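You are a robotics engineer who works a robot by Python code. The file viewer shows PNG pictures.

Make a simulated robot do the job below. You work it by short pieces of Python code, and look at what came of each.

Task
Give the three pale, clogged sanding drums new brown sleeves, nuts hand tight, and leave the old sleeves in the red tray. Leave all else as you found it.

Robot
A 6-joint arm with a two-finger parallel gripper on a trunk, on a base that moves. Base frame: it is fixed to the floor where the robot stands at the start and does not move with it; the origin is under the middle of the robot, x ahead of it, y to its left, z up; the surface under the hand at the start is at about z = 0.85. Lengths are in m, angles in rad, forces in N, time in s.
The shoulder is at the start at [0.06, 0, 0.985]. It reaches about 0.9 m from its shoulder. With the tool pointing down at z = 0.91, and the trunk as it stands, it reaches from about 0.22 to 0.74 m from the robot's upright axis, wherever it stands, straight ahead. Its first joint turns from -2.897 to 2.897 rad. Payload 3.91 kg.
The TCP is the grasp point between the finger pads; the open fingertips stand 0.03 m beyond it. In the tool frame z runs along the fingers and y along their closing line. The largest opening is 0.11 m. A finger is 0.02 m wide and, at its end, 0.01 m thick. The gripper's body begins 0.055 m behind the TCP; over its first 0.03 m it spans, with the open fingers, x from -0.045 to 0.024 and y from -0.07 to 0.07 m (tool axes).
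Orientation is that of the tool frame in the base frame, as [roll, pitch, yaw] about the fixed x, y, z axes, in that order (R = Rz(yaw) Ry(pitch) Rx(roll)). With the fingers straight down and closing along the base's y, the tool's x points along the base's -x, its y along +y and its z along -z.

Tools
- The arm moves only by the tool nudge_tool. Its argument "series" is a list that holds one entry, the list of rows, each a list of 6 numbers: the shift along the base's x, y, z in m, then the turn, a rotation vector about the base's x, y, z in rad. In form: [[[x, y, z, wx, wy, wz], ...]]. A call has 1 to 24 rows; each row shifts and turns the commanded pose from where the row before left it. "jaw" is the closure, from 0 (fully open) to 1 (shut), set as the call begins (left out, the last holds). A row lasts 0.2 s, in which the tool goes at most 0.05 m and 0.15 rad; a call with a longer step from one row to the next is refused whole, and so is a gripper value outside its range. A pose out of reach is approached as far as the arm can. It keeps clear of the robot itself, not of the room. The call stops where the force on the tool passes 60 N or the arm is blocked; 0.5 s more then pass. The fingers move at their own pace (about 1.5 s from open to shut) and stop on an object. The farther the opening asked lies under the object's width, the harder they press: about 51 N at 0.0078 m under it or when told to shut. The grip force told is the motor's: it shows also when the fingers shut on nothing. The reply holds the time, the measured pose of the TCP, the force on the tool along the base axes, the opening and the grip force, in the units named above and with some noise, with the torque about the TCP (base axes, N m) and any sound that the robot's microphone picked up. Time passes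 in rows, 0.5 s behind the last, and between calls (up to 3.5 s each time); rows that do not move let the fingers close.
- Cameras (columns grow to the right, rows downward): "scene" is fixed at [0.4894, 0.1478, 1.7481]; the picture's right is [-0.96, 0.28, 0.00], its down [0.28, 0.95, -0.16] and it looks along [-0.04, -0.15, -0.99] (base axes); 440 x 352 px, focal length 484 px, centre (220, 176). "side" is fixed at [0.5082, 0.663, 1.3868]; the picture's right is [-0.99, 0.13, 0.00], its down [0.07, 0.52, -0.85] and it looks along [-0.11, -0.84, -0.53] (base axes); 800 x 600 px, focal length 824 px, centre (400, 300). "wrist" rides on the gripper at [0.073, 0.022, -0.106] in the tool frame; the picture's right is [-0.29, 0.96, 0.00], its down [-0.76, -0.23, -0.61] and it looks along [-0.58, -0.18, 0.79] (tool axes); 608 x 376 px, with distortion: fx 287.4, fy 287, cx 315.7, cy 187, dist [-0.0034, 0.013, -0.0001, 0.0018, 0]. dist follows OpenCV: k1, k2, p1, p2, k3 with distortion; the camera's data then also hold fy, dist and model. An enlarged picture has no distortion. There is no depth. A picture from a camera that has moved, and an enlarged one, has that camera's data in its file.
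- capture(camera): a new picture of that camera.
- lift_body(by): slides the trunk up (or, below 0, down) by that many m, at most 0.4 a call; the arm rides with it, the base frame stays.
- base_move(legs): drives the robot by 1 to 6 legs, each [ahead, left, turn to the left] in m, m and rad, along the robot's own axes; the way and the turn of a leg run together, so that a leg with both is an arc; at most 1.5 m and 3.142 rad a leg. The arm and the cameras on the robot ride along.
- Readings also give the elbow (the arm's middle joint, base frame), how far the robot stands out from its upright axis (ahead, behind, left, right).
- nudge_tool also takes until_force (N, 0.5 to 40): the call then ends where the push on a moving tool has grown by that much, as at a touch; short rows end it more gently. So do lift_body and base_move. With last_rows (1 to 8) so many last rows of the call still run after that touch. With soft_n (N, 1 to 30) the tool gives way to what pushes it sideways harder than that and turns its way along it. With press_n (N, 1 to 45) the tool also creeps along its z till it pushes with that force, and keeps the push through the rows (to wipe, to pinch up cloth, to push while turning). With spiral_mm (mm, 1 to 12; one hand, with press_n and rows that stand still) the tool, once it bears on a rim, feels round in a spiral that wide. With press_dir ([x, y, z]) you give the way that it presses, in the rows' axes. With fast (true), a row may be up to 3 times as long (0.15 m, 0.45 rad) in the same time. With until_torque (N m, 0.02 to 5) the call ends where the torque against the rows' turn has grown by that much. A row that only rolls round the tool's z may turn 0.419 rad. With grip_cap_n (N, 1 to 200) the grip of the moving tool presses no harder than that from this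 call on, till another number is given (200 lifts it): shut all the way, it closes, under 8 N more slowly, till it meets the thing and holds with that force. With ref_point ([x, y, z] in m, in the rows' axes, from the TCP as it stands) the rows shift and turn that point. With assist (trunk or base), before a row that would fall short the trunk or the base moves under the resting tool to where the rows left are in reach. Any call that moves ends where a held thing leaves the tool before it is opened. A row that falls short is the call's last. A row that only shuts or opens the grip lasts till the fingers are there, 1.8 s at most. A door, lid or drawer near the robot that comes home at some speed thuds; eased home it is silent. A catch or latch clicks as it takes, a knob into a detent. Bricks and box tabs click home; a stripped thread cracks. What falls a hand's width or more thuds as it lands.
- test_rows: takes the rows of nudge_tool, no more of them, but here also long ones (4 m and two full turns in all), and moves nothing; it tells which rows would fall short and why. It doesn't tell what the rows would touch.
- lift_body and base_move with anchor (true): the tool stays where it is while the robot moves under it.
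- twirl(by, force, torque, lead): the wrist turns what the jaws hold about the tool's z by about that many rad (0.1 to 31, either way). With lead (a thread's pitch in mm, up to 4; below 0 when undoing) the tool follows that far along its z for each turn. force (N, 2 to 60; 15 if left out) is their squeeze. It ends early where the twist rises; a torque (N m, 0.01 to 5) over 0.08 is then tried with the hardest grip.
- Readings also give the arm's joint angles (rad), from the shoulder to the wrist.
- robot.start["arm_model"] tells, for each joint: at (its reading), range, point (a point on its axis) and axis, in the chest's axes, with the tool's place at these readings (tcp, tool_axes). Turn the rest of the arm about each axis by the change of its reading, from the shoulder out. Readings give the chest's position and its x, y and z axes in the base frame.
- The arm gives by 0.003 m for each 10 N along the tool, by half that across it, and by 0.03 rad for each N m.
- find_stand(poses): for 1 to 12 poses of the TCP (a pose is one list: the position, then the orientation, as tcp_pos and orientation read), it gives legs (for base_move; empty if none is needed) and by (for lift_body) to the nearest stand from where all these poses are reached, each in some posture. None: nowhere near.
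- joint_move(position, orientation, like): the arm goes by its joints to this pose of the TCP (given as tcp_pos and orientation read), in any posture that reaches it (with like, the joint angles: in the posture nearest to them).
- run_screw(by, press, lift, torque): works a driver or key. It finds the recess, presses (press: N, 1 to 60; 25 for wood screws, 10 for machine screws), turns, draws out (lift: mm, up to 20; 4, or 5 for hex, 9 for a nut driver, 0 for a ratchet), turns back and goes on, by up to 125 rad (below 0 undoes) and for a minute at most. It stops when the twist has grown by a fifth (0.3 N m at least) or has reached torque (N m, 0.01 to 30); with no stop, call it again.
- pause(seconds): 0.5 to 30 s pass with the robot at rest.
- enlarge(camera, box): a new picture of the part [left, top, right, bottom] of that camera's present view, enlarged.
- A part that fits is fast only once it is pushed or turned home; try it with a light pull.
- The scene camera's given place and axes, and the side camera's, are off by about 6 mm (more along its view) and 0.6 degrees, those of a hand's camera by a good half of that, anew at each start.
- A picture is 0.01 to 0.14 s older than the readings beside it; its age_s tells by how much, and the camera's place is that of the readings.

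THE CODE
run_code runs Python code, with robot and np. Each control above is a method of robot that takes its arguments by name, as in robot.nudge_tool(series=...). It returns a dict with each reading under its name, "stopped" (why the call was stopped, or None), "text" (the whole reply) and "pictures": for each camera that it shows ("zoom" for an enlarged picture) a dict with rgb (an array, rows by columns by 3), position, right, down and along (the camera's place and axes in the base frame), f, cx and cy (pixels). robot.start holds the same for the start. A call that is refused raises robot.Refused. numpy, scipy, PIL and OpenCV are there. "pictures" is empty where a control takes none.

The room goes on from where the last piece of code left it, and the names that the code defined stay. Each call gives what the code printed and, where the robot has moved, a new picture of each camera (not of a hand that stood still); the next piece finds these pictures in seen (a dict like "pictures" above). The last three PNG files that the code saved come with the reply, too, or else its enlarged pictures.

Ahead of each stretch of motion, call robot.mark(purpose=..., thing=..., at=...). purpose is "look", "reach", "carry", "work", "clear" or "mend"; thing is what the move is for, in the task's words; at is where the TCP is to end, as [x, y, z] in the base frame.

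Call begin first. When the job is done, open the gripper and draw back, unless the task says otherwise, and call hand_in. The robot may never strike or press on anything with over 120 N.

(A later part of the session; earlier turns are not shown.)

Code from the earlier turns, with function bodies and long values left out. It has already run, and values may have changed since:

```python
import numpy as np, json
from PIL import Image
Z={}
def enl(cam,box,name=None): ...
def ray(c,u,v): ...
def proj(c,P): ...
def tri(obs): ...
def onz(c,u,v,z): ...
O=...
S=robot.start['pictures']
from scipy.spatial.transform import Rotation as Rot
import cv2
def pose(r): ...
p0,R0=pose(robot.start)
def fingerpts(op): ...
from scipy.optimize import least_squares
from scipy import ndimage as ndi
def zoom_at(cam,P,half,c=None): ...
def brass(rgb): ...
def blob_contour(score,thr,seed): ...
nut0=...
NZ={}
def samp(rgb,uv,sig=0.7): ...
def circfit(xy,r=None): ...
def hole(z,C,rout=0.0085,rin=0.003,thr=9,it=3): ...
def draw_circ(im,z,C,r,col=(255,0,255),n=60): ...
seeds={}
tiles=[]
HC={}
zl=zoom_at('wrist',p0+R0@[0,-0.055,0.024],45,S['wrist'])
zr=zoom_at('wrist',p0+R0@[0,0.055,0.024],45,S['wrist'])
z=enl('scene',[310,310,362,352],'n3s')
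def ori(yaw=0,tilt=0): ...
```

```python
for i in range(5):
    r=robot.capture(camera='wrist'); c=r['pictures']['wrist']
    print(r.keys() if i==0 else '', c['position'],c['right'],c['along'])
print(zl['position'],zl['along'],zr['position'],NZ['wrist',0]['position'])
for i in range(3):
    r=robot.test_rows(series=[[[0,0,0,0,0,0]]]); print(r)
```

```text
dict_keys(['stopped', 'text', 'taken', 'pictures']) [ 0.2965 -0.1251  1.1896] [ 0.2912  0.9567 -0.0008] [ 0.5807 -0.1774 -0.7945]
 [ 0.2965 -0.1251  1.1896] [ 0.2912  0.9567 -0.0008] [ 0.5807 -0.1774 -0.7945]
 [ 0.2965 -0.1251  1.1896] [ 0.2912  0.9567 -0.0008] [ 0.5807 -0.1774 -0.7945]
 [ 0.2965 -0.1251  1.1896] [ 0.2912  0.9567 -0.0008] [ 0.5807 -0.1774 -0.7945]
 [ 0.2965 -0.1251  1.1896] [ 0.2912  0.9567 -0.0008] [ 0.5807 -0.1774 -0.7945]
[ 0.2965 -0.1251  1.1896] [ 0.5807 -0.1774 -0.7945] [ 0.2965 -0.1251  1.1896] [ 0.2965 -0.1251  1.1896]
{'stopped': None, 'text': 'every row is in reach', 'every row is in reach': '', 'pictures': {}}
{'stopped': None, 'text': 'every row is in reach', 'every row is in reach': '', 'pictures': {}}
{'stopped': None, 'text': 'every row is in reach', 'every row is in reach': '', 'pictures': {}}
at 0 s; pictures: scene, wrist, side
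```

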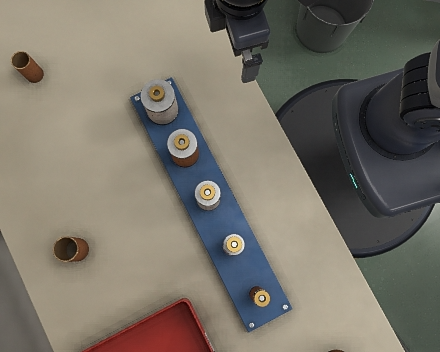

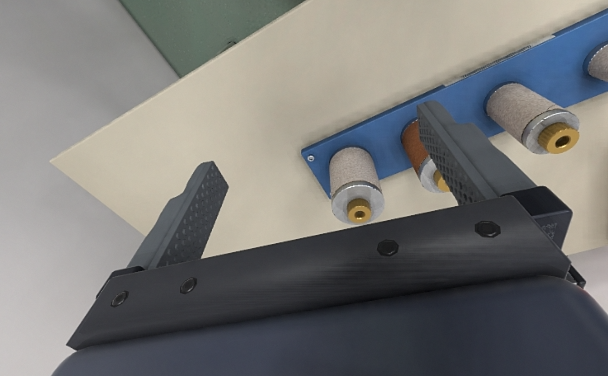

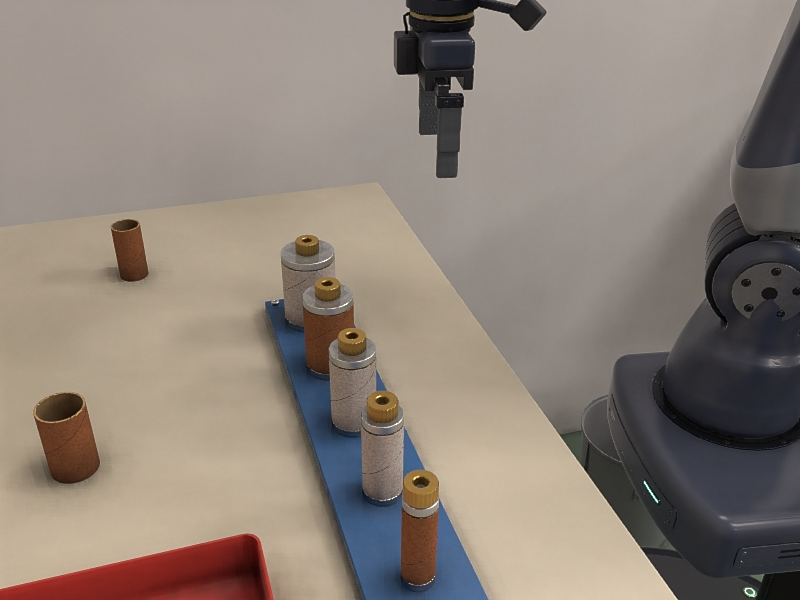

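```python
def camR(c): 
    M=np.stack([c['right'],c['down'],c['along']],1); U,_,Vt=np.linalg.svd(M); return U@Vt
def corr(c,d):
    "d: shift and turn in the camera's own axes"
    R=camR(c); R2=R@Rot.from_rotvec(d[3:]).as_matrix()
    o=dict(c); o['position']=np.array(c['position'])+R@d[:3]; o['right'],o['down'],o['along']=R2.T
    return o
# nominal mount of the wrist camera in the tool frame
Mt=np.array([0.0726,0.0217,-0.1058]); MR=R0.T@camR(S['wrist'])
def tool_of(c):
    R=camR(c)@MR.T; return np.array(c['position'])-R@Mt,R
def strip(z): return {k:v for k,v in z.items() if k not in('rgb','cont')}
OBS=[]  # (camname, cam, kind, key, uv, sigma in rad)
for (cam,i),z in NZ.items(): OBS.append((cam,strip(z),'nut',i,proj(z,HC[cam,i])[0],{'scene':1.5e-4,'side':1e-4,'wrist':4e-4}[cam]))
pt0,Rt0=tool_of(S['wrist'])
for z,key,uv in [(zl,(1,-1),(245,83)),(zl,(-1,-1),(351,261)),(zr,(1,1),(238.5,68.5)),(zr,(-1,1),(261,312))]:
    OBS.append(('wrist',strip(z),'fing',(key,0.055,0,pt0,Rt0),np.array(uv),1.2e-3))
for n,cam,key,out,uv,s in [('f_side','side',(-1,-1),0,(200,326),5e-4),('f_side','side',(1,-1),0,(288,322.5),1e-3),('f_side','side',(-1,1),0.009,(286,542),8e-4),('f_side','side',(1,1),0.009,(386,538),8e-4),
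                     ('f_scene','scene',(-1,1),0.009,(208,311),1.2e-3),('f_scene','scene',(1,1),0.009,(272,293),1.2e-3)]:
    OBS.append((cam,strip(Z[n]),'fing',(key,0.055,out,pt0,Rt0),np.array(uv,float),s))
PT={'screw':[0.553,-0.173,0.87],'N1':[0.7295,-0.279,0.93],'N2':[0.734,0.066,0.93],'corner':[0.39,-0.55,0.85]}
for k in ['screw','N1','N2']:
    for n,u,v in O[k]:
        cam='scene' if n in('s1','n1s','n2s') else 'side'
        OBS.append((cam,strip(Z[n]),'pt',k,np.array([u,v],float),6e-4))
OBS.append(('side',strip(S['side']),'pt','corner',np.array([378.,182.5]),1.5e-3))
OBS.append(('wrist',strip(S['wrist']),'pt','corner',np.array([50.,161]),6e-3))
CAMS=['scene','side','wrist']
def unpack(x):
    D={c:x[6*i:6*i+6] for i,c in enumerate(CAMS)}
    row=x[18:23]; fg=x[23:26]; pts={k:x[26+3*i:29+3*i] for i,k in enumerate(PT)}
    return D,row,fg,pts
def nutpos(row,i): return np.array([row[0]+i*row[3]*np.cos(row[2]),row[1]+i*row[3]*np.sin(row[2]),row[4]])
def resid(x):
    D,row,fg,pts=unpack(x); R=[]
    for cam,c,kind,key,uv,s in OBS:
        if kind=='nut': P=nutpos(row,key)
        elif kind=='pt': P=pts[key]
        else:
            (sx,sy),h,out,pt,Rt=key; P=pt+Rt@[sx*(0.01+fg[0]),sy*(h+out+fg[1]),0.03+fg[2]]
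        R+=list((proj(corr(c,D[cam]),P)[0]-uv)/c['f']/s)
    for c,k in zip(CAMS,(1,1,.55)): R+=list(D[c]/(k*np.array([.004,.004,.007,.007,.007,.007])))
    R+=[fg[0]/3e-4,(fg[1]-4e-4)/4e-4,fg[2]/4e-4,(pts['N1'][2]-pts['N2'][2])/2e-4,(pts['corner'][2]-0.85)/0.005]
    return np.array(R)
def bundle(x0=None):
    global X,D,ROW,PTS
    if x0 is None: x0=np.r_[np.zeros(18),0.51,-0.141,1.757,0.095,0.965,0,0,0,np.array(list(PT.values())).ravel()]
    s=least_squares(resid,x0,x_scale=1e-3); X=s.x; D,ROW,fg,PTS=unpack(X)
    sd=np.sqrt(np.diag(np.linalg.inv(s.jac.T@s.jac)))
    print('chi2',2*s.cost,len(s.fun)-len(X)); print(D); print('row',ROW,'sd',sd[18:23],'fg',fg); print(PTS)
    print([nutpos(ROW,i) for i in range(5)]); return s
s=bundle(); print(s.fun.round(1))
```

```text
chi2 24.80621300145596 45
{'scene': array([ 0.0031,  0.0037, -0.0027,  0.0041,  0.0048, -0.0023]), 'side': array([ 0.0006,  0.0026,  0.0071, -0.0011, -0.0041, -0.0112]), 'wrist': array([ 0.0014, -0.0023, -0.0019, -0.0021,  0.0023, -0.0042])}
row [ 0.51   -0.1388  1.759   0.0956  0.9636] sd [0.0007 0.0004 0.0017 0.0004 0.0008] fg [-0.      0.0004 -0.0001]
{'screw': array([ 0.5513, -0.1739,  0.8664]), 'N1': array([ 0.7309, -0.2827,  0.9208]), 'N2': array([0.7312, 0.0691, 0.9208]), 'corner': array([ 0.3944, -0.5415,  0.8491])}
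[array([ 0.51  , -0.1388,  0.9636]), array([ 0.4921, -0.0449,  0.9636]), array([0.4743, 0.0489, 0.9636]), array([0.4564, 0.1428, 0.9636]), array([0.4385, 0.2367, 0.9636])]
[-0.3 -0.4  0.2  0.1  0.3  0.4 -0.1  0.1 -0.1 -0.2 -0.3 -0.3  0.2  0.2  0.4  0.3 -0.3  0.2  0.  -0.3 -0.1 -0.1  0.1  0.3 -0.8 -0.5  1.4  1.8  0.1  0.5 -0.4
 -2.1  0.2 -0.7  0.4 -0.2 -0.4  0.2 -0.4  0.2  0.1  0.  -0.7  0.3  0.1 -0.  -0.1  0.   0.  -0.1 -0.1  0.3  0.1  0.1 -0.1 -0.2  0.1 -0.1  0.1  0.1  0.8  0.9
 -0.4  0.6  0.7 -0.3  0.2  0.7  1.  -0.2 -0.6 -1.6  0.7 -1.  -0.5 -0.5  0.6 -1.1 -0.1  0.  -0.2  0.1 -0.2]
at 0 s; pictures: none, as the robot has not moved
```

```python
def C_(z,cam): return corr(z,D[cam])
def hitcyl(c,u,v,xy,r):
    o,d=ray(c,u,v); a=d[:2]@d[:2]; q=o[:2]-xy[:2]; b=q@d[:2]; t=(-b-np.sqrt(b*b-a*(q@q-r*r)))/a
    return (o+t*d)[2]
def axdist(c,u,v,xy):
    o,d=ray(c,u,v); q=xy[:2]-o[:2]; return (d[0]*q[1]-d[1]*q[0])/np.hypot(*d[:2])
c=C_(Z['d4'],'side'); n4=nutpos(ROW,3)
print('nut r',axdist(c,212,180,n4),axdist(c,468,180,n4),'washer',axdist(c,169.5,270,n4),axdist(c,511,270,n4),'sleeve',axdist(c,173,500,n4),axdist(c,508.5,500,n4))
print('nut bottom',hitcyl(c,340,304,n4,0.013),'washer top',hitcyl(c,340,339,n4,0.0173),'bottom',hitcyl(c,340,398,n4,0.0175),'sleeve top',hitcyl(c,340,408,n4,0.0175))
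c=C_(Z['d3'],'side'); print('sleeve bottom',hitcyl(c,340,301,n4,0.0175),'flange bottom',hitcyl(c,340,319,n4,0.0185))
c=C_(Z['d1'],'side'); n1=nutpos(ROW,0)
print('d1 washer',axdist(c,203,140,n1),axdist(c,419,140,n1),'sleeve',axdist(c,208,200,n1),axdist(c,421,200,n1),hitcyl(c,312,177,n1,.0293),hitcyl(c,312,201,n1,.0295),hitcyl(c,312,206,n1,.0295))
c=C_(Z['d2'],'side'); n3=nutpos(ROW,2)
print('d3 washer',axdist(c,195.5,170,n3),axdist(c,384,170,n3),'sleeve',axdist(c,200,300,n3),axdist(c,385,300,n3),hitcyl(c,290,208,n3,.0213),hitcyl(c,290,235,n3,.0215),hitcyl(c,290,240,n3,.0215))
c=C_(Z['n1'],'side'); print('N1',axdist(c,316,350,PTS['N1']),axdist(c,483,350,PTS['N1']),hitcyl(c,420,523,PTS['N1'],.0175))
c=C_(Z['n2'],'side'); print('N2',axdist(c,209,350,PTS['N2']),axdist(c,466,300,PTS['N2']),hitcyl(c,370,541,PTS['N2'],.0215))
c=C_(Z['n2s'],'scene')
print([np.linalg.norm(onz(c,u,v,.9208)-PTS['N2']) for u,v in [(105.5,170),(112,170),(247,170),(253,170),(179,96),(179,102),(179,238.5),(179,244.5)]])
c=C_(Z['n3s'],'scene'); pts=np.array([onz(c,u,v,0.848)[:2] for u,v in [(151,352),(180,338),(222,331),(264,338),(293,352)]]); print('N3',circfit(pts,0.0296),circfit(pts))
cs=C_(S['scene'],'scene');cd=C_(S['side'],'side')
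print('tray corner',tri([(cs,186,298),(cd,255,535)]),[onz(cs,u,v,0.885) for u,v in [(85,351),(213,351)]])
print('edge',[onz(cs,u,v,0.848) for u,v in [(258,82),(408,351),(0,233),(52,351)]])
print('rack',[onz(cs,u,v,0.864) for u,v in [(130.5,97),(172,77),(292,309),(248,332)]])
```

```text
nut r -0.012894008924796738 0.012883426604306547 washer -0.017369772169680588 0.017329383610036185 sleeve -0.017549852827533245 0.017372947322256766
nut bottom 0.950764217538848 washer top 0.9499240726431284 bottom 0.9424366256357379 sleeve top 0.9411289656049506
sleeve bottom 0.8698923500211231 flange bottom 0.8638652869459127
d1 washer -0.02920779105363906 0.029374446290115673 sleeve -0.02913449471960904 0.029274535709392972 0.9499950100187824 0.9427948664942238 0.941263034360851
d3 washer -0.021309642137555086 0.02129806009864353 sleeve -0.021681036111017064 0.0212308755533872 0.9499151464562542 0.9426735086123131 0.9412965484647124
N1 -0.017393482883622666 0.016921661645416076 0.8508271600841653
N2 -0.02164241884946944 0.021103250806107282 0.8510438579413124
[np.float64(0.021255489922738156), np.float64(0.019382794073474523), np.float64(0.01952179587269545), np.float64(0.021251307777139947), np.float64(0.021291140924499116), np.float64(0.019562337928812405), np.float64(0.019452166070274852), np.float64(0.021153267774563847)]
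N3 (array([0.3311, 0.3413]), 0.0296, np.float64(3.443664499002283)) (array([0.3387, 0.3986]), np.float64(0.028944097883061442), np.float64(0.014874803722850216))
tray corner (array([0.5608, 0.2062, 0.8913]), [0.8, 0.8]) [array([0.7499, 0.2427, 0.885 ]), array([0.5401, 0.3046, 0.885 ])]
edge [array([ 0.3174, -0.1468,  0.848 ]), array([0.208 , 0.4096, 0.848 ]), array([ 0.862 , -0.0009,  0.848 ]), array([0.8174, 0.23  , 0.848 ])]
rack [array([ 0.5628, -0.181 ,  0.864 ]), array([ 0.4762, -0.1974,  0.864 ]), array([0.3867, 0.2794, 0.864 ]), array([0.4732, 0.2949, 0.864 ])]
at 0 s; pictures: none, as the robot has not moved
```

```python
from scipy.spatial.transform import Slerp
LOG=[]
ST={'p':pt0.copy(),'R':Rot.from_matrix(Rt0)}
def wcam():
    return robot.capture(camera='wrist')['pictures']['wrist']
def show(r,tag=''):
    global last
    last=r
    c=r['pictures'].get('wrist') or wcam()
    p,R=tool_of(c); ST['p']=p; ST['R']=Rot.from_matrix(R); ST['c']=c
    LOG.append((tag,{k:v for k,v in r.items() if k!='pictures'},strip(c)))
    e=(ST['R']*ori().inv()).as_euler('xyz')
    print(f"[{tag}] t={r.get('t')} stop={r['stopped']} tcp={r['tcp_pos']} camtcp={p} rpy={e} F={r['wrist_force']} M={r['moment']} open={r['opening']} grip={r['grasp_force']}")
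    std=('t:','tcp_pos','orientation','wrist_force','moment','opening','grasp_force','joint angles','elbow','trunk travel','robot x','stands out','chest')
    ex=[l for l in r['text'].split('\n') if not l.startswith(std)]
    if ex: print('    ',ex)
    return r
def jaw_for(w): return float(np.clip(1-w/0.11,0,1))
def path_rows(wps,Rend=None,step=0.04,rstep=0.13,blend=0.03,p=None,R=None,rspan=(0,1)):
    "rows through the waypoints with rounded corners and eased ends; the turn runs along with the way"
    p=ST['p'] if p is None else p; R=ST['R'] if R is None else R
    P=[np.array(p,float)]+[np.array(w,float) for w in wps]
    pts=[P[0]]
    for a,b,c in zip(P,P[1:],P[2:]):
        k=min(blend,np.linalg.norm(b-a)/2,np.linalg.norm(c-b)/2)
        s=b+(a-b)/np.linalg.norm(a-b)*k; e=b+(c-b)/np.linalg.norm(c-b)*k
        pts+=[(1-t)**2*s+2*t*(1-t)*b+t*t*e for t in np.linspace(0,1,12)]
    pts.append(P[-1]); pts=np.array(pts)
    L=np.r_[0,np.cumsum(np.linalg.norm(np.diff(pts,axis=0),axis=1)+1e-9)]
    w=(Rend*R.inv()).as_rotvec() if Rend is not None else np.zeros(3)
    for n in range(1,60):
        v=np.ones(n)
        if n>=3: v[0]=0.55; v[-1]=0.4
        if n>=6: v[-2]=0.75; v[-1]=0.3
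        s=np.r_[0,np.cumsum(v)]/v.sum()
        Q=np.stack([np.interp(s*L[-1],L,pts[:,k]) for k in range(3)],1)
        dq=np.diff(Q,axis=0); f=np.diff(np.clip((s-rspan[0])/(rspan[1]-rspan[0]),0,1))
        if np.linalg.norm(dq,axis=1).max()<=step and np.linalg.norm(w)*f.max()<=rstep: break
    return [[float(x) for x in (*dq[i],*(w*f[i]))] for i in range(n)]
def go(wps,Rend=None,tag='',step=0.04,rstep=0.13,blend=0.03,pre=0,post=0,rspan=(0,1),**kw):
    rows=[[0.]*6]*pre+path_rows(wps,Rend,step,rstep,blend,rspan=rspan)+[[0.]*6]*post
    assert len(rows)<=24,len(rows)
    return show(robot.nudge_tool(series=[rows],**kw),tag)
def mark(pu,th,at): robot.mark(purpose=pu,thing=th,at=[round(float(x),4) for x in at])
YAW=0.188
n1=nutpos(ROW,0)
mark('reach','nut of the big pale drum',[n1[0],n1[1],0.983])
go([[n1[0]-0.01,n1[1],1.045],[n1[0],n1[1],1.005]],ori(YAW),'over nut1',jaw=jaw_for(0.042))
```

```text
[over nut1] t=2.0 stop=None tcp=[0.5124, -0.1373, 1.0063] camtcp=[ 0.5131 -0.1371  1.0063] rpy=[-0.0024 -0.0021  0.1897] F=[0.4, 0.3, -0.1] M=[-0.02, -0.02, -0.03] open=0.0426 grip=0.0
     ["joints allow a turn about the tool's z of: [3.491, -2.443]"]
at 2 s; pictures: scene, wrist, side
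```

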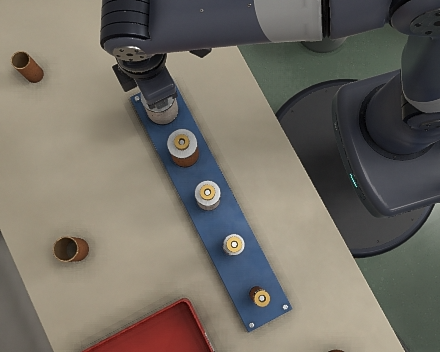

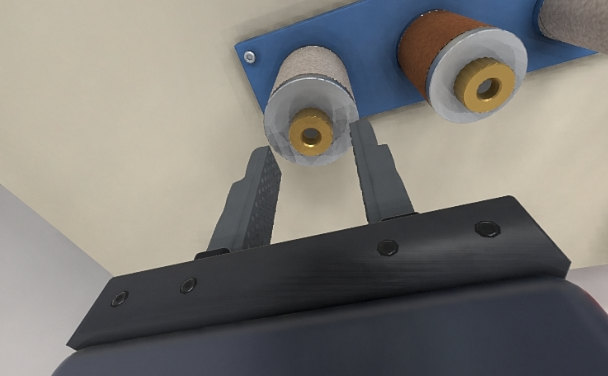

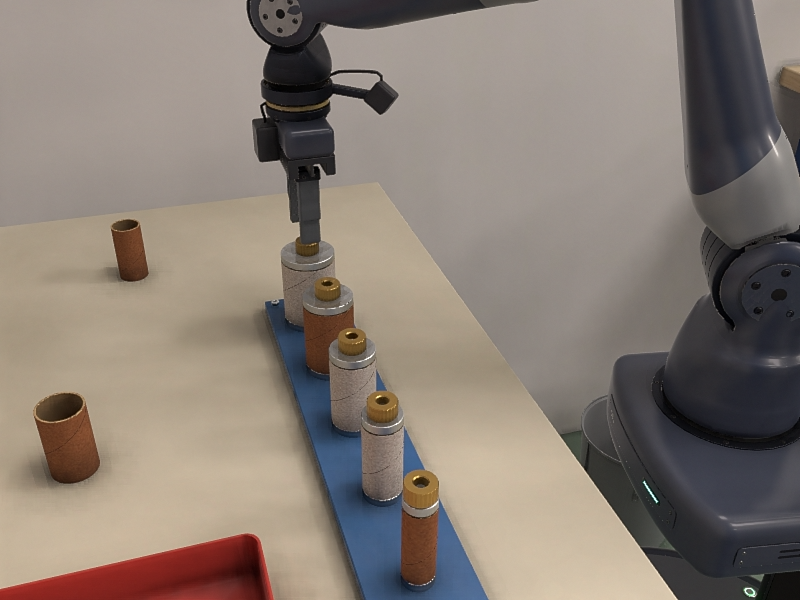

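```python
def wz(P,half=50,cam='wrist'):
    "enlargement round P; returns raw and corrected camera"
    base=ST['c'] if cam=='wrist' else S[cam]
    z=zoom_at(cam,P,half,corr(base,D[cam])); return z,corr(z,D[cam])
def see_nut(P,half=50,cam='wrist',add=None):
    z,c=wz(P,half,cam); C,r,e,pts=hole(c,P,it=4)
    print('nut at',C,'off',((C-P)*1000).round(2),'r',round(r*1000,2),'e',round(e,3),len(pts))
    if add is not None: OBS.append((cam,strip(z),'nut',add,proj(c,C)[0],1.2e-3))
    return C,draw_circ(z['rgb'].copy(),c,C,r)
ims=[see_nut(nutpos(ROW,i),add=i)[1] for i in (0,1)]
p,R=tool_of(ST['c'])
zl2=wz(p+R@[0,-0.021,0.024],45)[0]; zr2=wz(p+R@[0,0.021,0.024],45)[0]
for z,sy in((zl2,-1),(zr2,1)):
    c=corr(z,D['wrist']); im=z['rgb'].copy()
    for sx in(-1,1):
        for zz in np.linspace(0.03,0.0,16):
            u,v=proj(c,p+R@[sx*0.01,sy*(last['opening']/2+0.0004),zz])[0]; cv2.circle(im,(int(u),int(v)),1,(255,0,255),-1)
    ims.append(im)
Image.fromarray(np.vstack([np.hstack(ims[:2]),np.hstack(ims[2:])])).save('t.png')
s=bundle(X); print(s.fun.round(1)[-30:])
print(last['text'])
```

```text
nut at [ 0.512  -0.1387  0.9636] off [1.94 0.11 0.  ] r 6.16 e 0.059 57
nut at [ 0.4939 -0.0446  0.9636] off [1.77 0.35 0.  ] r 6.14 e 0.002 72
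chi2 33.40532873124626 49
{'scene': array([ 0.0044,  0.0042, -0.0096,  0.0024,  0.0022, -0.0018]), 'side': array([ 0.0017,  0.0026, -0.0005, -0.0024, -0.0064, -0.0073]), 'wrist': array([ 0.001 , -0.003 , -0.0031, -0.0075,  0.0049, -0.0025])}
row [ 0.5118 -0.1386  1.759   0.0964  0.9636] sd [0.0003 0.0002 0.0016 0.0002 0.0006] fg [ 0.0001  0.0008 -0.    ]
{'screw': array([ 0.5538, -0.1739,  0.8658]), 'N1': array([ 0.7345, -0.2833,  0.9216]), 'N2': array([0.735 , 0.0711, 0.9216]), 'corner': array([ 0.3958, -0.5427,  0.8483])}
[array([ 0.5118, -0.1386,  0.9636]), array([ 0.4938, -0.044 ,  0.9636]), array([0.4757, 0.0507, 0.9636]), array([0.4577, 0.1454, 0.9636]), array([0.4397, 0.24  , 0.9636])]
[-0.1  0.1  0.2  0.2 -0.7 -0.2 -0.3  1.1  1.  -1.4  0.3  0.3 -0.3  0.4  0.6 -0.1 -0.3 -0.9 -1.   0.4 -1.4 -0.8 -1.9  1.3 -0.6  0.2  0.9 -0.1  0.  -0.3]
t: 2.0
tcp_pos: [0.5124, -0.1373, 1.0063]
orientation: [-3.137, -0.001, -2.954]
wrist_force: [0.4, 0.3, -0.1]
moment: [-0.02, -0.02, -0.03]
opening: 0.0426
grasp_force: 0.0
joint angles: [0.295, 0.51, 0.0, 1.292, -0.002, 1.337, -0.482]
elbow: [0.2064, -0.0411, 1.3169]
joints allow a turn about the tool's z of: [3.491, -2.443]
trunk travel left (down, up): [-0.425, 0.165]
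robot x, y, heading: [-0.0027, 0.0038, 0.002]
stands out: [0.56, 0.296, 0.296, 0.296]
chest position: [0.0008, 0.0001, 0.9852]
chest axes: [[1.0, 0.0, -0.0007], [0.0, 1.0, -0.0001], [0.0007, 0.0001, 1.0]]
at 2 s; pictures: t.png
```

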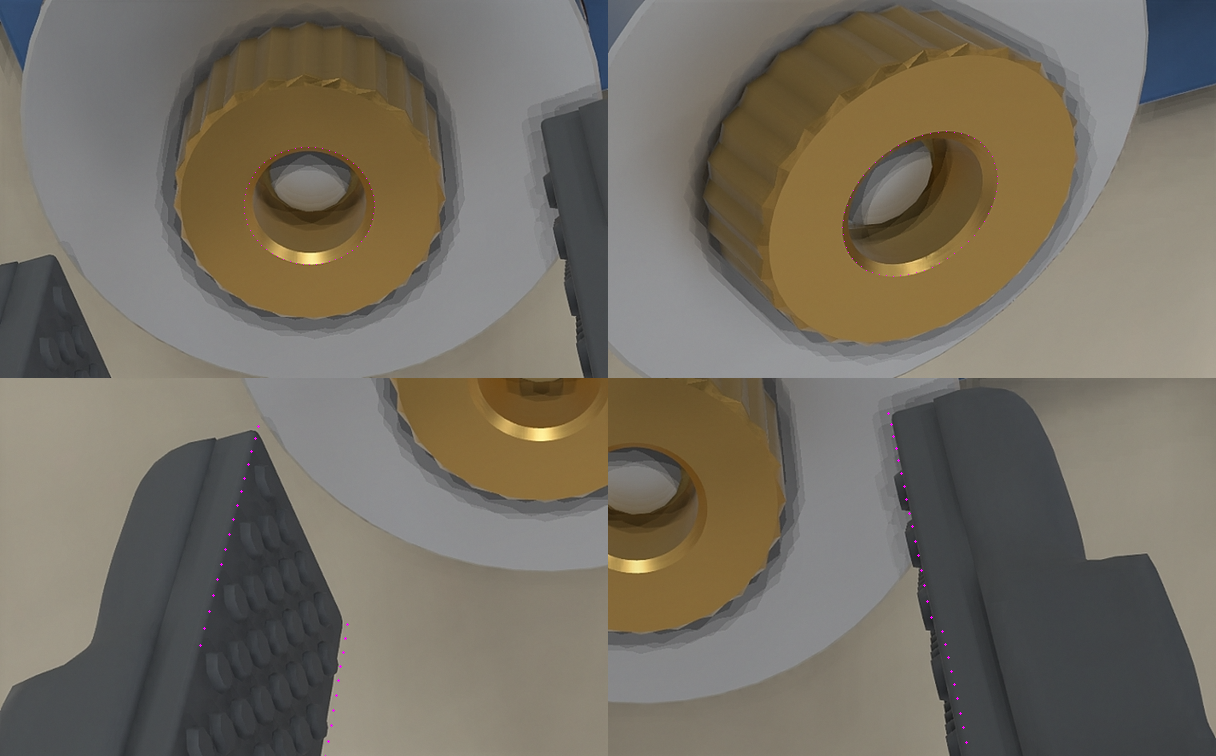

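```python
def rows_to(P,Rend=None,n=None,step=0.02,p=None):
    p=ST['p'] if p is None else np.array(p); d=np.array(P)-p
    w=(Rend*ST['R'].inv()).as_rotvec() if Rend is not None else np.zeros(3)
    n=n or max(1,int(np.ceil(np.linalg.norm(d)/step)),int(np.ceil(np.linalg.norm(w)/0.13)))
    return [[float(x) for x in (*(d/n),*(w/n))] for _ in range(n)]
def nud(rows,tag='',**kw): return show(robot.nudge_tool(series=[rows],**kw),tag)
def dz(d,n): return [[0,0,d,0,0,0] for _ in range(n)]
n1=np.array([0.5119,-0.1386,0.9636])
nud(rows_to([n1[0],n1[1],0.9845],ori(YAW),n=4)+dz(-0.0008,9),'down nut1',until_force=2.5)
C,im=see_nut(n1); Image.fromarray(im).save('t.png')
```

```text
[down nut1] t=4.9 stop=stopped in row 11: the force on the tool changed by as much as was asked; the commanded pose now lies on the row's line, as far along as the tool got tcp=[0.5098, -0.1408, 0.9786] camtcp=[ 0.5089 -0.1402  0.981 ] rpy=[0.0001 0.0049 0.1886] F=[0.1, -1.5, 1.7] M=[-0.06, -0.02, 0.0] open=0.0426 grip=0.5
     ["joints allow a turn about the tool's z of: [3.491, -2.443]", "stopped in row 11: the force on the tool changed by as much as was asked; the commanded pose now lies on the row's line, as far along as the tool got"]
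nut at [ 0.5111 -0.1383  0.9636] off [-0.76  0.3   0.  ] r 5.81 e 0.279 57
at 5 s; pictures: scene, wrist, side, t.png
```

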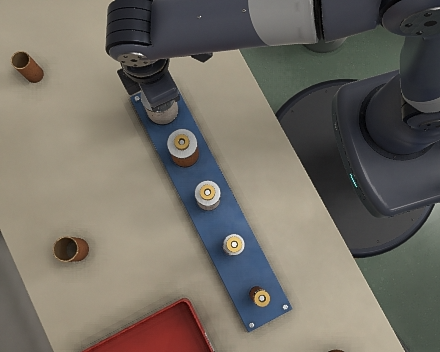

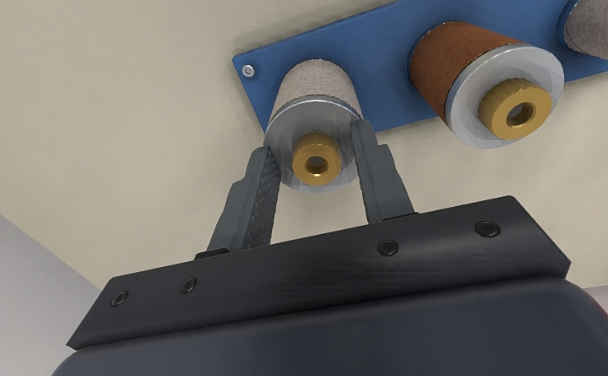

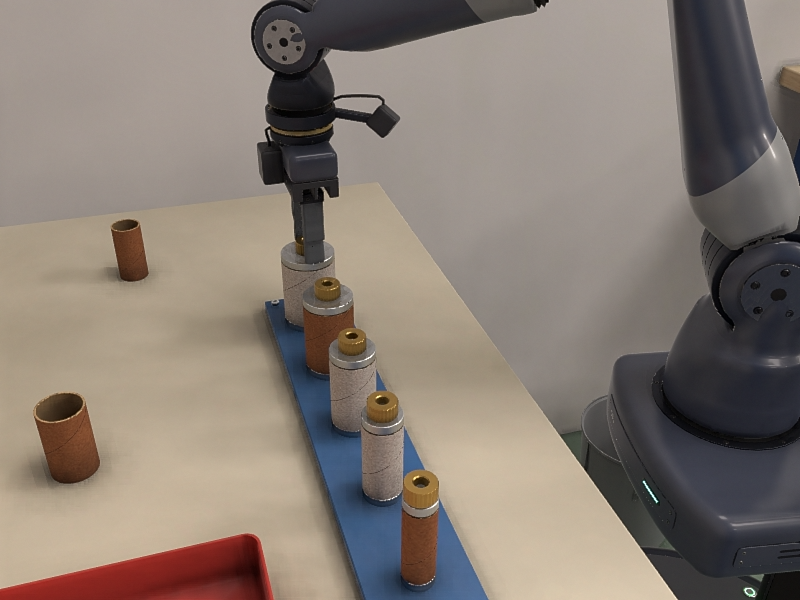

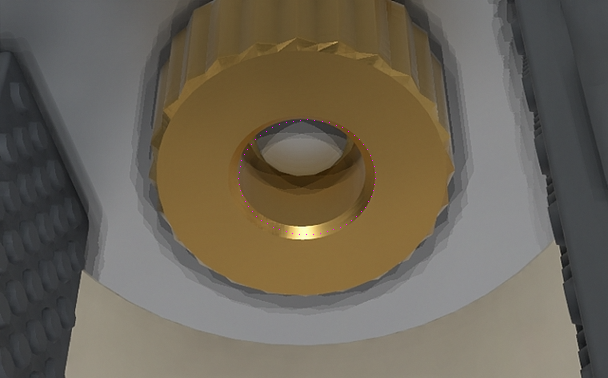

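```python
print([tool_of(o[1])[0] for o in OBS[-2:]], tool_of(zl2)[0])
for i in range(3):
    c=wcam(); print(tool_of(c)[0], c['age_s'])
print(last['text'])
def fk(q,r):
    m=robot.start['arm_model']; p=np.array(m['tcp']); R=np.array(m['tool_axes']).T
    for j in range(6,-1,-1):
        a=np.array(m['axis'][j],float)
        if np.linalg.norm(a)<0.5: continue
        Q=Rot.from_rotvec(a/np.linalg.norm(a)*(q[j]-m['at'][j])).as_matrix(); o=np.array(m['point'][j])
        p=o+Q@(p-o); R=Q@R
    A=np.array(r['chest axes']).T
    return np.array(r['chest position'])+A@p
for t,r,c in LOG: print(fk(r['joint angles'],r))
```

```text
[array([ 0.5131, -0.1371,  1.0063]), array([ 0.5131, -0.1371,  1.0063])] [ 0.5131 -0.1371  1.0063]
[ 0.5089 -0.1402  0.981 ] 0.032
[ 0.5089 -0.1402  0.981 ] 0.032
[ 0.5089 -0.1402  0.981 ] 0.032
t: 4.9
tcp_pos: [0.5098, -0.1408, 0.9786]
orientation: [-3.141, -0.007, -2.954]
wrist_force: [0.1, -1.5, 1.7]
moment: [-0.06, -0.02, 0.0]
opening: 0.0426
grasp_force: 0.5
joint angles: [0.302, 0.532, 0.0, 1.339, -0.003, 1.276, -0.489]
elbow: [0.2134, -0.0536, 1.3137]
joints allow a turn about the tool's z of: [3.491, -2.443]
trunk travel left (down, up): [-0.425, 0.165]
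robot x, y, heading: [-0.0027, 0.0038, 0.002]
stands out: [0.559, 0.296, 0.296, 0.296]
chest position: [0.0008, 0.0001, 0.9852]
chest axes: [[1.0, 0.0, -0.0007], [0.0, 1.0, -0.0001], [0.0007, 0.0001, 1.0]]
stopped in row 11: the force on the tool changed by as much as was asked; the commanded pose now lies on the row's line, as far along as the tool got
[ 0.5123 -0.1378  1.0062]
[ 0.5089 -0.1404  0.981 ]
at 5 s; pictures: none, as the robot has not moved
```

```python
def ringfit(c,C,rings,span=0.003,dl=None,free_r=False,verbose=True):
    "rings: (radius, dz, th0, th1); finds the centre that puts them on the picture's edges"
    a=cv2.GaussianBlur(c['rgb'].astype(np.float32),(0,0),1.0); C=np.array(C,float)
    dist=np.linalg.norm(C-c['position']); dl=dl or 1.6*dist/c['f']
    def S_(uv): 
        return cv2.remap(a,(uv[...,0]-0.5).astype(np.float32),(uv[...,1]-0.5).astype(np.float32),cv2.INTER_LINEAR,borderMode=cv2.BORDER_REPLICATE)
    def score(cs,dr=0):
        tot=0
        for r,h,t0,t1 in rings:
            th=np.linspace(t0,t1,max(12,int(abs(t1-t0)*16))); u=np.stack([np.cos(th),np.sin(th),0*th],1)
            I=[S_(proj(c,(cs[:,None,:]+[0,0,h]+(r+dr+s*dl)*u).reshape(-1,3)).reshape(len(cs),len(th),2)) for s in(-1,1)]
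            tot=tot+np.sqrt(np.linalg.norm(I[0]-I[1],axis=2)).sum(1)
        return tot
    dr=0
    for sp,n in((span,41),(span/12,21),(span/60,11)):
        g=np.linspace(-sp,sp,n); cs=C+np.array([[x,y,0] for x in g for y in g])
        drs=dr+np.linspace(-1,1,9)*min(sp,0.0006) if free_r else [0]
        sc=np.array([score(cs,d) for d in drs]); i,j=np.unravel_index(sc.argmax(),sc.shape); C=cs[j]; dr=drs[i]
    im=c['rgb'].copy()
    for r,h,t0,t1 in rings:
        th=np.linspace(t0,t1,max(8,int(abs(t1-t0)*8)))
        for u,v in proj(c,C+[0,0,h]+(r+dr)*np.stack([np.cos(th),np.sin(th),0*th],1)): cv2.circle(im,(int(u),int(v)),1,(255,0,255),-1)
    return C,dr,im
TP=2*np.pi
def see_nut(P,half=50,cam='wrist',add=None,span=0.003):
    z,c=wz(P,half,cam); C,dr,im=ringfit(c,P,[(0.00615,0,0,TP),(0.00515,-0.001,0,TP)],span)
    print('nut at',C,'off',((C-P)*1000).round(2),'from tcp',((C-ST['p'])*1000).round(2))
    if add is not None: OBS.append((cam,strip(z),'nut',add,proj(c,C)[0],1.0e-3))
    return C,im
ims=[see_nut(nutpos(ROW,i),half=60,add=i)[1] for i in (0,1)]
Image.fromarray(np.hstack(ims)).save('t.png')
# the earlier two sightings were taken while the hand still moved
for k in(-4,-3): OBS[k]=OBS[k][:5]+(4e-3,)
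_res=resid
def resid(x): return np.r_[_res(x),(x[22]-0.9641)/3e-4]
s=bundle(X); print(s.fun.round(1)[-36:])
```

```text
nut at [ 0.5115 -0.139   0.9636] off [-0.33 -0.35  0.  ] from tcp [  2.6    1.22 -17.45]
nut at [ 0.493  -0.0437  0.9636] off [-0.77  0.3   0.  ] from tcp [-15.88  96.53 -17.45]
chi2 36.45516541046239 54
{'scene': array([ 0.0046,  0.0031, -0.0044,  0.003 ,  0.0022, -0.0019]), 'side': array([ 0.002 ,  0.0015,  0.0057, -0.0024, -0.0065, -0.0072]), 'wrist': array([ 0.0011, -0.0032, -0.002 , -0.0073,  0.0042, -0.0023])}
row [ 0.5108 -0.1388  1.759   0.0957  0.9641] sd [0.0002 0.0001 0.0016 0.0002 0.0003] fg [0.     0.0004 0.    ]
{'screw': array([ 0.5525, -0.1739,  0.867 ]), 'N1': array([ 0.732 , -0.2825,  0.9225]), 'N2': array([0.7324, 0.0695, 0.9225]), 'corner': array([ 0.3956, -0.5413,  0.8489])}
[array([ 0.5108, -0.1388,  0.9641]), array([ 0.4929, -0.0448,  0.9641]), array([0.475 , 0.0492, 0.9641]), array([0.4571, 0.1432, 0.9641]), array([0.4392, 0.2372, 0.9641])]
[ 0.1 -0.1  0.1  0.2 -0.4 -1.2  0.4 -1.5  0.6 -1.1 -0.4  0.9  1.1  0.8 -0.6  0.4  0.3 -0.3  0.5  0.4  0.8 -0.3 -0.9 -1.   0.5 -1.4 -0.5 -1.9  1.1 -0.6  0.
  0.   0.   0.  -0.2  0.1]
at 5 s; pictures: t.png
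```

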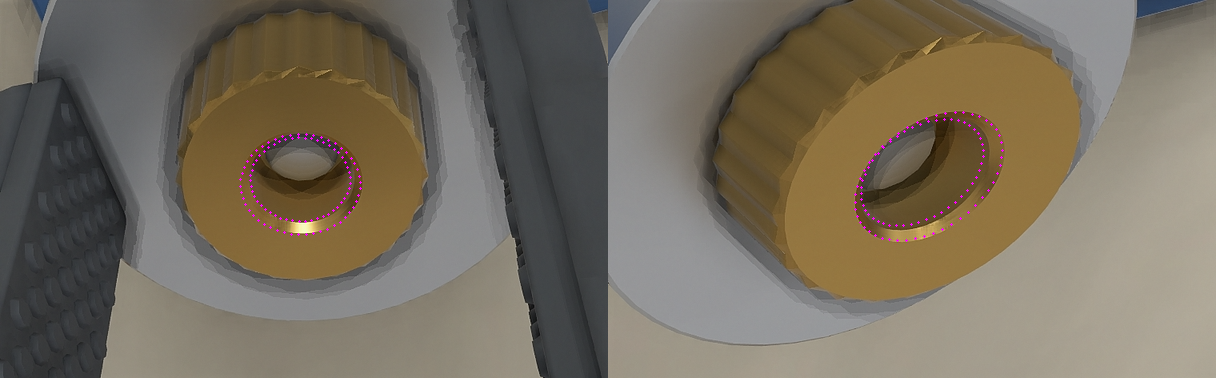

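```python
CMD={'p':np.array([0.5088,-0.1403,0.9808]),'R':ori(YAW)*Rot.identity()}
CMD['R']=Rot.from_euler('xyz',[0.0024,0.0030,0])*ori(0.1870)
def run(rows,tag='',**kw):
    assert len(rows)<=24,len(rows)
    r=robot.nudge_tool(series=[rows],**kw); show(r,tag)
    pts=CMD['p']+np.r_[np.zeros((1,3)),np.cumsum(np.array(rows)[:,:3],0)]
    Rs=[CMD['R']]
    for x in rows: Rs.append(Rot.from_rotvec(x[3:])*Rs[-1])
    if r['stopped'] is None and not any(k in kw for k in('press_n','soft_n')):
        CMD['p']=pts[-1]; CMD['R']=Rs[-1]
    elif r['stopped'] and 'as far along' in r['stopped'] and 'last_rows' not in kw and 'press_n' not in kw and 'until_torque' not in kw:
        import re
        k=int(re.search(r'row (\d+)',r['stopped']).group(1)); d=pts[k]-pts[k-1]
        CMD['p']=pts[k-1]+d*((ST['p']-pts[k-1])@d)/(d@d); CMD['R']=Rs[k]
    else:
        CMD['p']=ST['p'].copy(); CMD['R']=ST['R']
    print('     cmd',CMD['p'],'meas-cmd mm',((ST['p']-CMD['p'])*1000).round(1),'rot',(ST['R']*CMD['R'].inv()).as_rotvec())
    return r
Z0=[0.]*6
def PR(wps,Rend=None,p=None,R=None,**kw):
    return path_rows(wps,Rend,p=CMD['p'] if p is None else p,R=CMD['R'] if R is None else R,**kw)
def go(wps,Rend=None,tag='',step=0.04,rstep=0.13,blend=0.03,pre=0,post=0,rspan=(0,1),extra=[],**kw):
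    return run([Z0]*pre+PR(wps,Rend,step=step,rstep=rstep,blend=blend,rspan=rspan)+list(extra)+[Z0]*post,tag,**kw)
def see_nut(P,half=55,cam='wrist',add=None,span=0.003):
    z,c=wz(P,half,cam); v=np.array(P)-c['position']; a=np.arctan2(v[1],v[0])
    C,dr,im=ringfit(c,P,[(0.00615,0,0,TP),(0.00615,0,0.03,TP+.03),(0.00515,-0.001,a-1.4,a+1.4)],span)
    print('nut at',C,'off',((C-P)*1000).round(2),'from tcp',((C-ST['p'])*1000).round(2))
    if add is not None: OBS.append((cam,strip(z),'nut',add,proj(c,C)[0],1.0e-3))
    return C,im
n1,_=see_nut(nutpos(ROW,0))
go([[n1[0],n1[1],0.9828]],ori(YAW),'grip nut1',post=4,jaw=1.0,grip_cap_n=50)
C,im=see_nut(n1); Image.fromarray(im).save('t.png')
```

```text
nut at [ 0.5109 -0.1388  0.9641] off [0.08 0.02 0.  ] from tcp [  2.02   1.41 -16.9 ]
[grip nut1] t=6.0 stop=None tcp=[0.5103, -0.1386, 0.9804] camtcp=[ 0.5113 -0.1388  0.981 ] rpy=[-0.0011  0.0017  0.1878] F=[-2.5, 0.7, -0.5] M=[0.06, -0.1, 0.01] open=0.0249 grip=51.2
     ['mean force: [-1.59, 0.12, -0.22]', "joints allow a turn about the tool's z of: [3.491, -2.443]"]
     cmd [ 0.5109 -0.1388  0.9828] meas-cmd mm [ 0.4 -0.  -1.8] rot [-0.0014  0.0015 -0.0002]
nut at [ 0.5117 -0.1388  0.9641] off [0.8 0.  0. ] from tcp [  0.38   0.04 -16.86]
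at 6 s; pictures: scene, wrist, side, t.png
```

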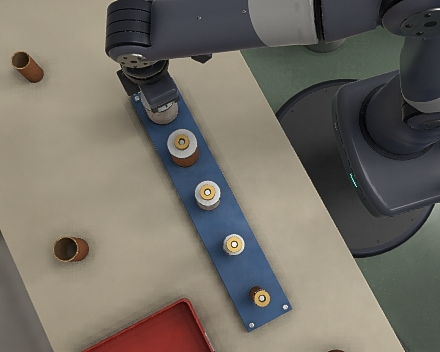

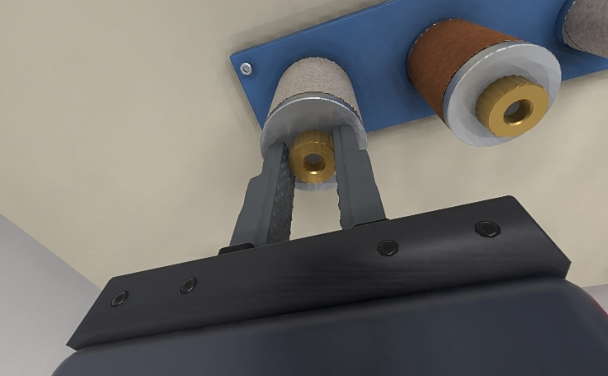

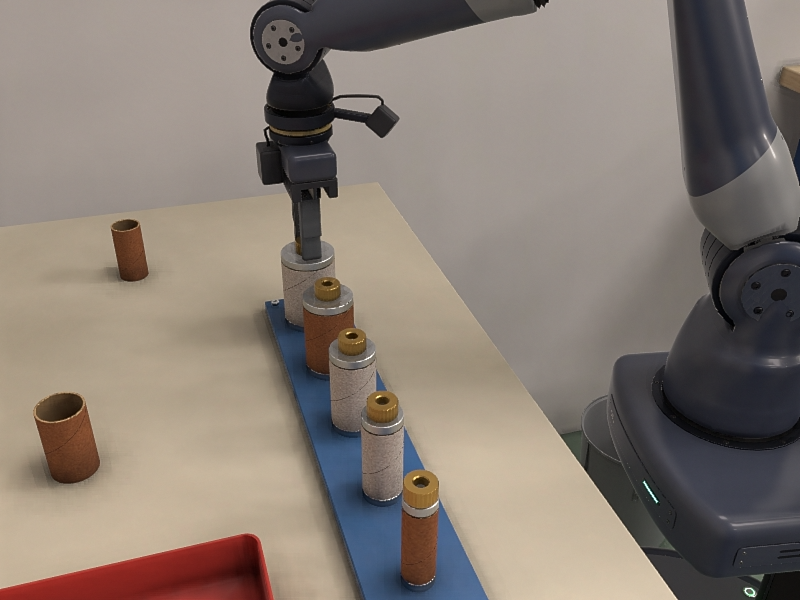

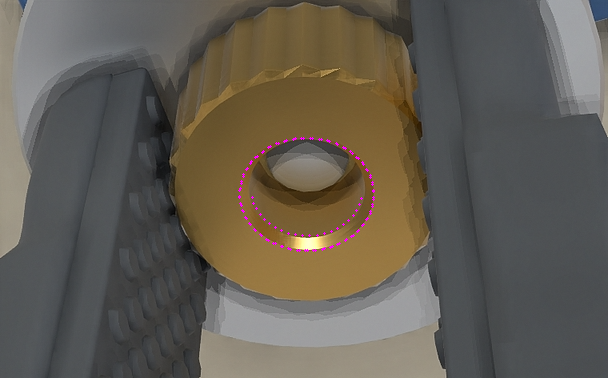

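```python
mark('work','nut of the big pale drum',[n1[0],n1[1],0.99])
CMD['p'][2]=0.981
run([[0,0,0.00003,0,0,0.04]]*3,'break loose')
```

```text
[break loose] t=6.9 stop=None tcp=[0.5103, -0.1387, 0.9804] camtcp=[ 0.5099 -0.1387  0.9815] rpy=[-0.0028  0.0027  0.3012] F=[-2.3, -0.9, 0.9] M=[0.03, -0.05, -0.11] open=0.0249 grip=51.3
     ["joints allow a turn about the tool's z of: [3.491, -2.269]"]
     cmd [ 0.5109 -0.1388  0.9811] meas-cmd mm [-1.   0.1  0.4] rot [-0.0035  0.0018 -0.0068]
at 7 s; pictures: scene, wrist, side
```

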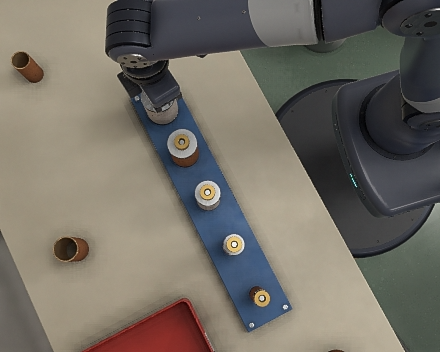

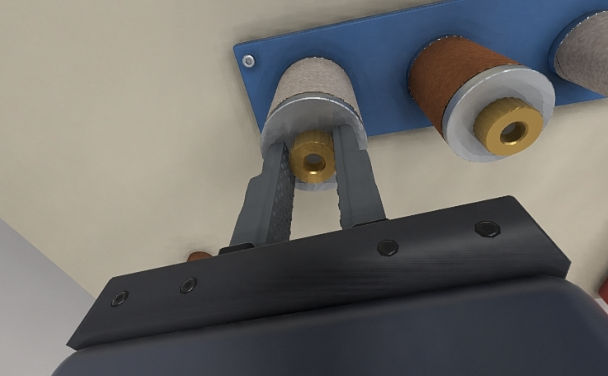

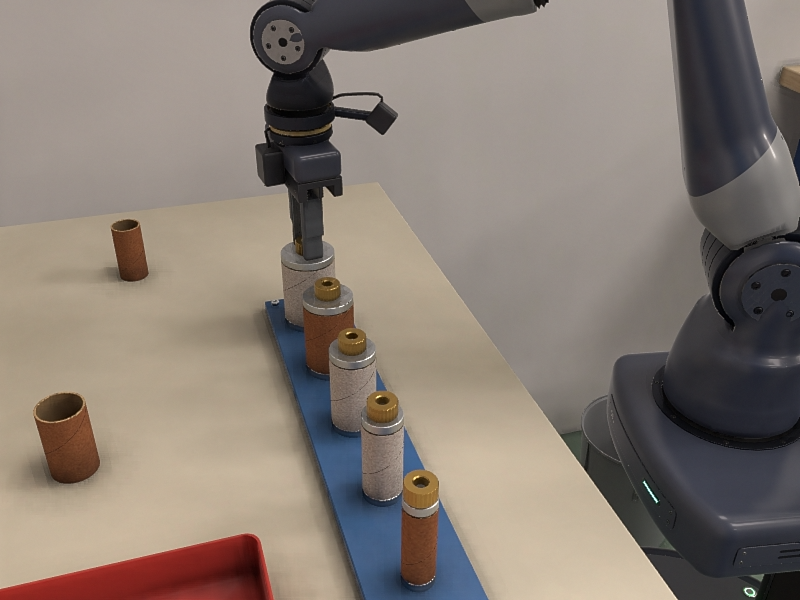

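```python
r=show(robot.twirl(by=-31,force=20,torque=0.6,lead=-1.5),'twirl off 1')
print(r['joint angles'])
```

```text
[twirl off 1] t=77.9 stop=None tcp=[0.5116, -0.1377, 0.9847] camtcp=[ 0.5111 -0.1397  0.9866] rpy=[0.0029 0.0081 2.2323] F=[-0.3, 0.1, -0.9] M=[0.01, -0.01, -0.01] open=0.0392 grip=0.0
     ['mean force: [0.44, -0.33, -0.22]', 'fingers rolled: -17.628', 'strokes: 7']
[0.295, 0.524, 0.0, 1.335, -0.009, 1.274, -2.524]
at 78 s; pictures: scene, wrist, side
```

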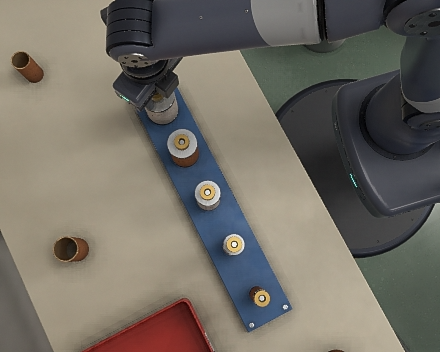

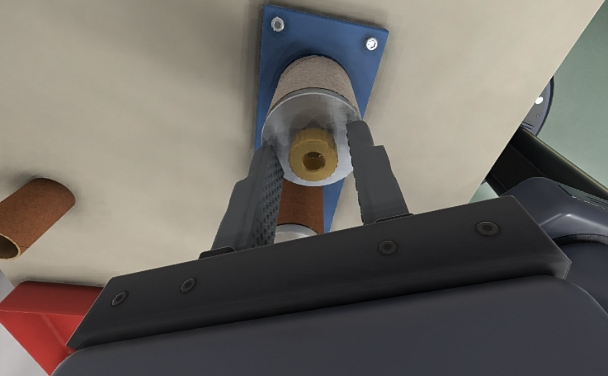

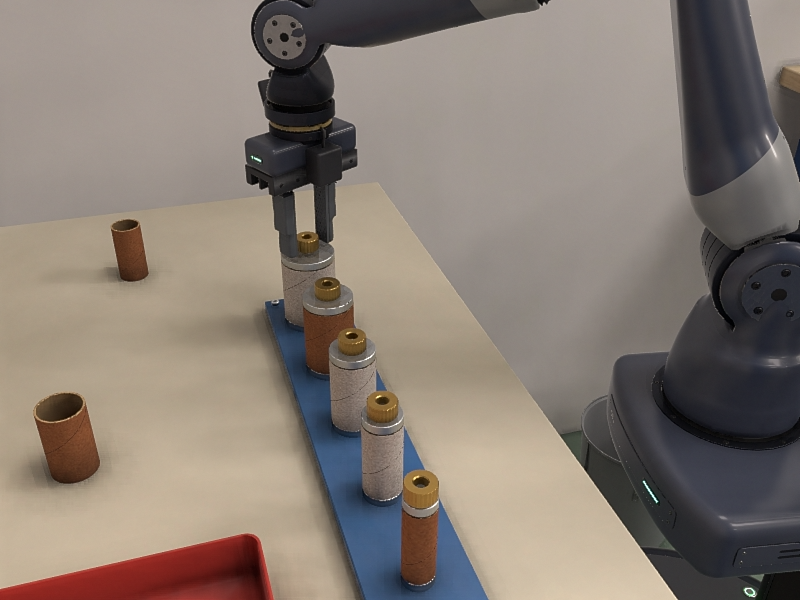

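```python
print(last['text'])
def nut_z_side(xy,z0):
    "height of a nut's top that stands over xy, from the side camera"
    P=np.array([xy[0],xy[1],z0]); z,c=wz(P,66,'side'); v=P-c['position']; a=np.arctan2(v[1],v[0])
    C,dr,im=ringfit(c,P,[(0.00615,0,0,TP),(0.00515,-0.001,a-1.4,a+1.4)],0.006)
    d=C-c['position']; t=((P-c['position'])[:2]@d[:2])/(d[:2]@d[:2]); Q=c['position']+t*d
    print('nut top',Q); return Q,im
Q,im=nut_z_side(nutpos(ROW,0),0.968)
C,im2=see_nut(np.array([0.5109,-0.1388,Q[2]]))
print('rise',Q[2]-0.9641,'pitch',(Q[2]-0.9641)/17.74*TP)
Image.fromarray(im).save('t.png');Image.fromarray(im2).save('t2.png')
```

```text
t: 77.9
tcp_pos: [0.5116, -0.1377, 0.9847]
orientation: [-3.142, -0.009, -0.91]
wrist_force: [-0.3, 0.1, -0.9]
mean force: [0.44, -0.33, -0.22]
moment: [0.01, -0.01, -0.01]
opening: 0.0392
grasp_force: 0.0
joint angles: [0.295, 0.524, 0.0, 1.335, -0.009, 1.274, -2.524]
elbow: [0.2076, -0.0434, 1.3156]
trunk travel left (down, up): [-0.425, 0.165]
robot x, y, heading: [-0.0027, 0.0038, 0.002]
stands out: [0.57, 0.296, 0.296, 0.296]
chest position: [0.0008, 0.0001, 0.9852]
chest axes: [[1.0, 0.0, -0.0007], [0.0, 1.0, -0.0001], [0.0007, 0.0001, 1.0]]
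fingers rolled: -17.628
strokes: 7
nut top [ 0.5108 -0.1388  0.9685]
nut at [ 0.5111 -0.1396  0.9685] off [ 0.25 -0.84  0.  ] from tcp [  0.04   0.02 -18.08]
rise 0.004377241817634547 pitch 0.0015503394292296197
at 78 s; pictures: t.png, t2.png
```

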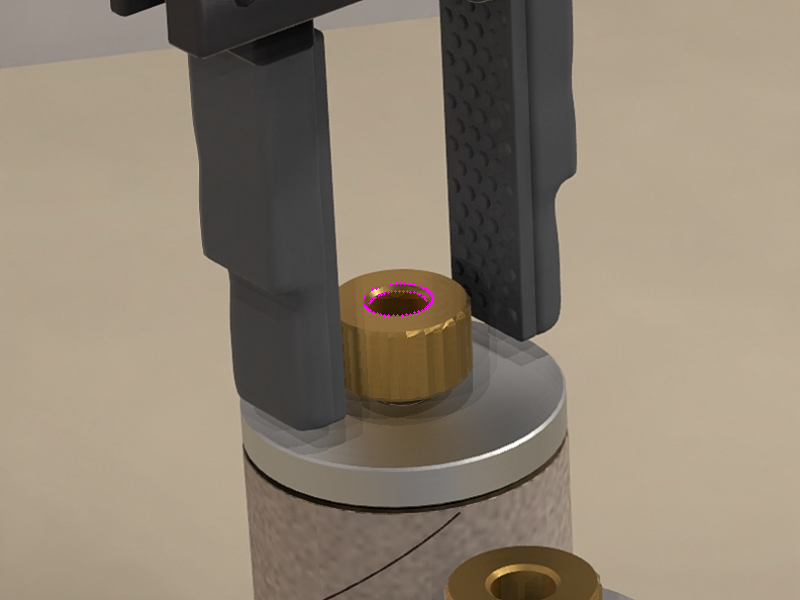

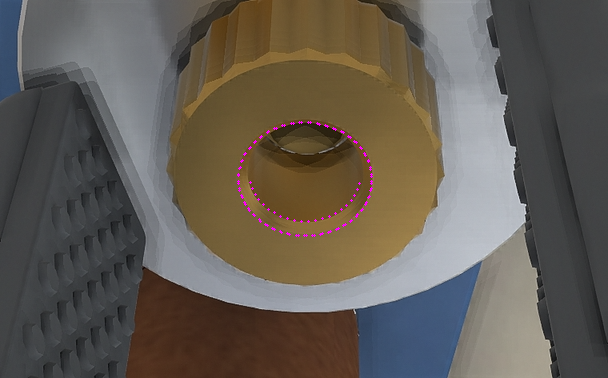

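```python
r=show(robot.twirl(by=-18,force=20,torque=0.6,lead=-1.5),'twirl off 1b')
print(r['joint angles'])
Q,im=nut_z_side(nutpos(ROW,0),0.972);Image.fromarray(im).save('t.png')
```

```text
[twirl off 1b] t=106.1 stop=it has come off its thread and is still held tcp=[0.5105, -0.1373, 0.9911] camtcp=[ 0.5115 -0.1391  0.9919] rpy=[-0.003   0.0035  2.2387] F=[-0.4, -0.4, 0.1] M=[0.01, 0.0, 0.03] open=0.0254 grip=16.7
     ['fingers rolled: -6.283', 'strokes: 3', 'stopped: it has come off its thread and is still held']
[0.298, 0.517, 0.0, 1.325, 0.0, 1.29, -2.536]
nut top [ 0.5111 -0.1388  0.9744]
at 106 s; pictures: scene, wrist, side, t.png
```

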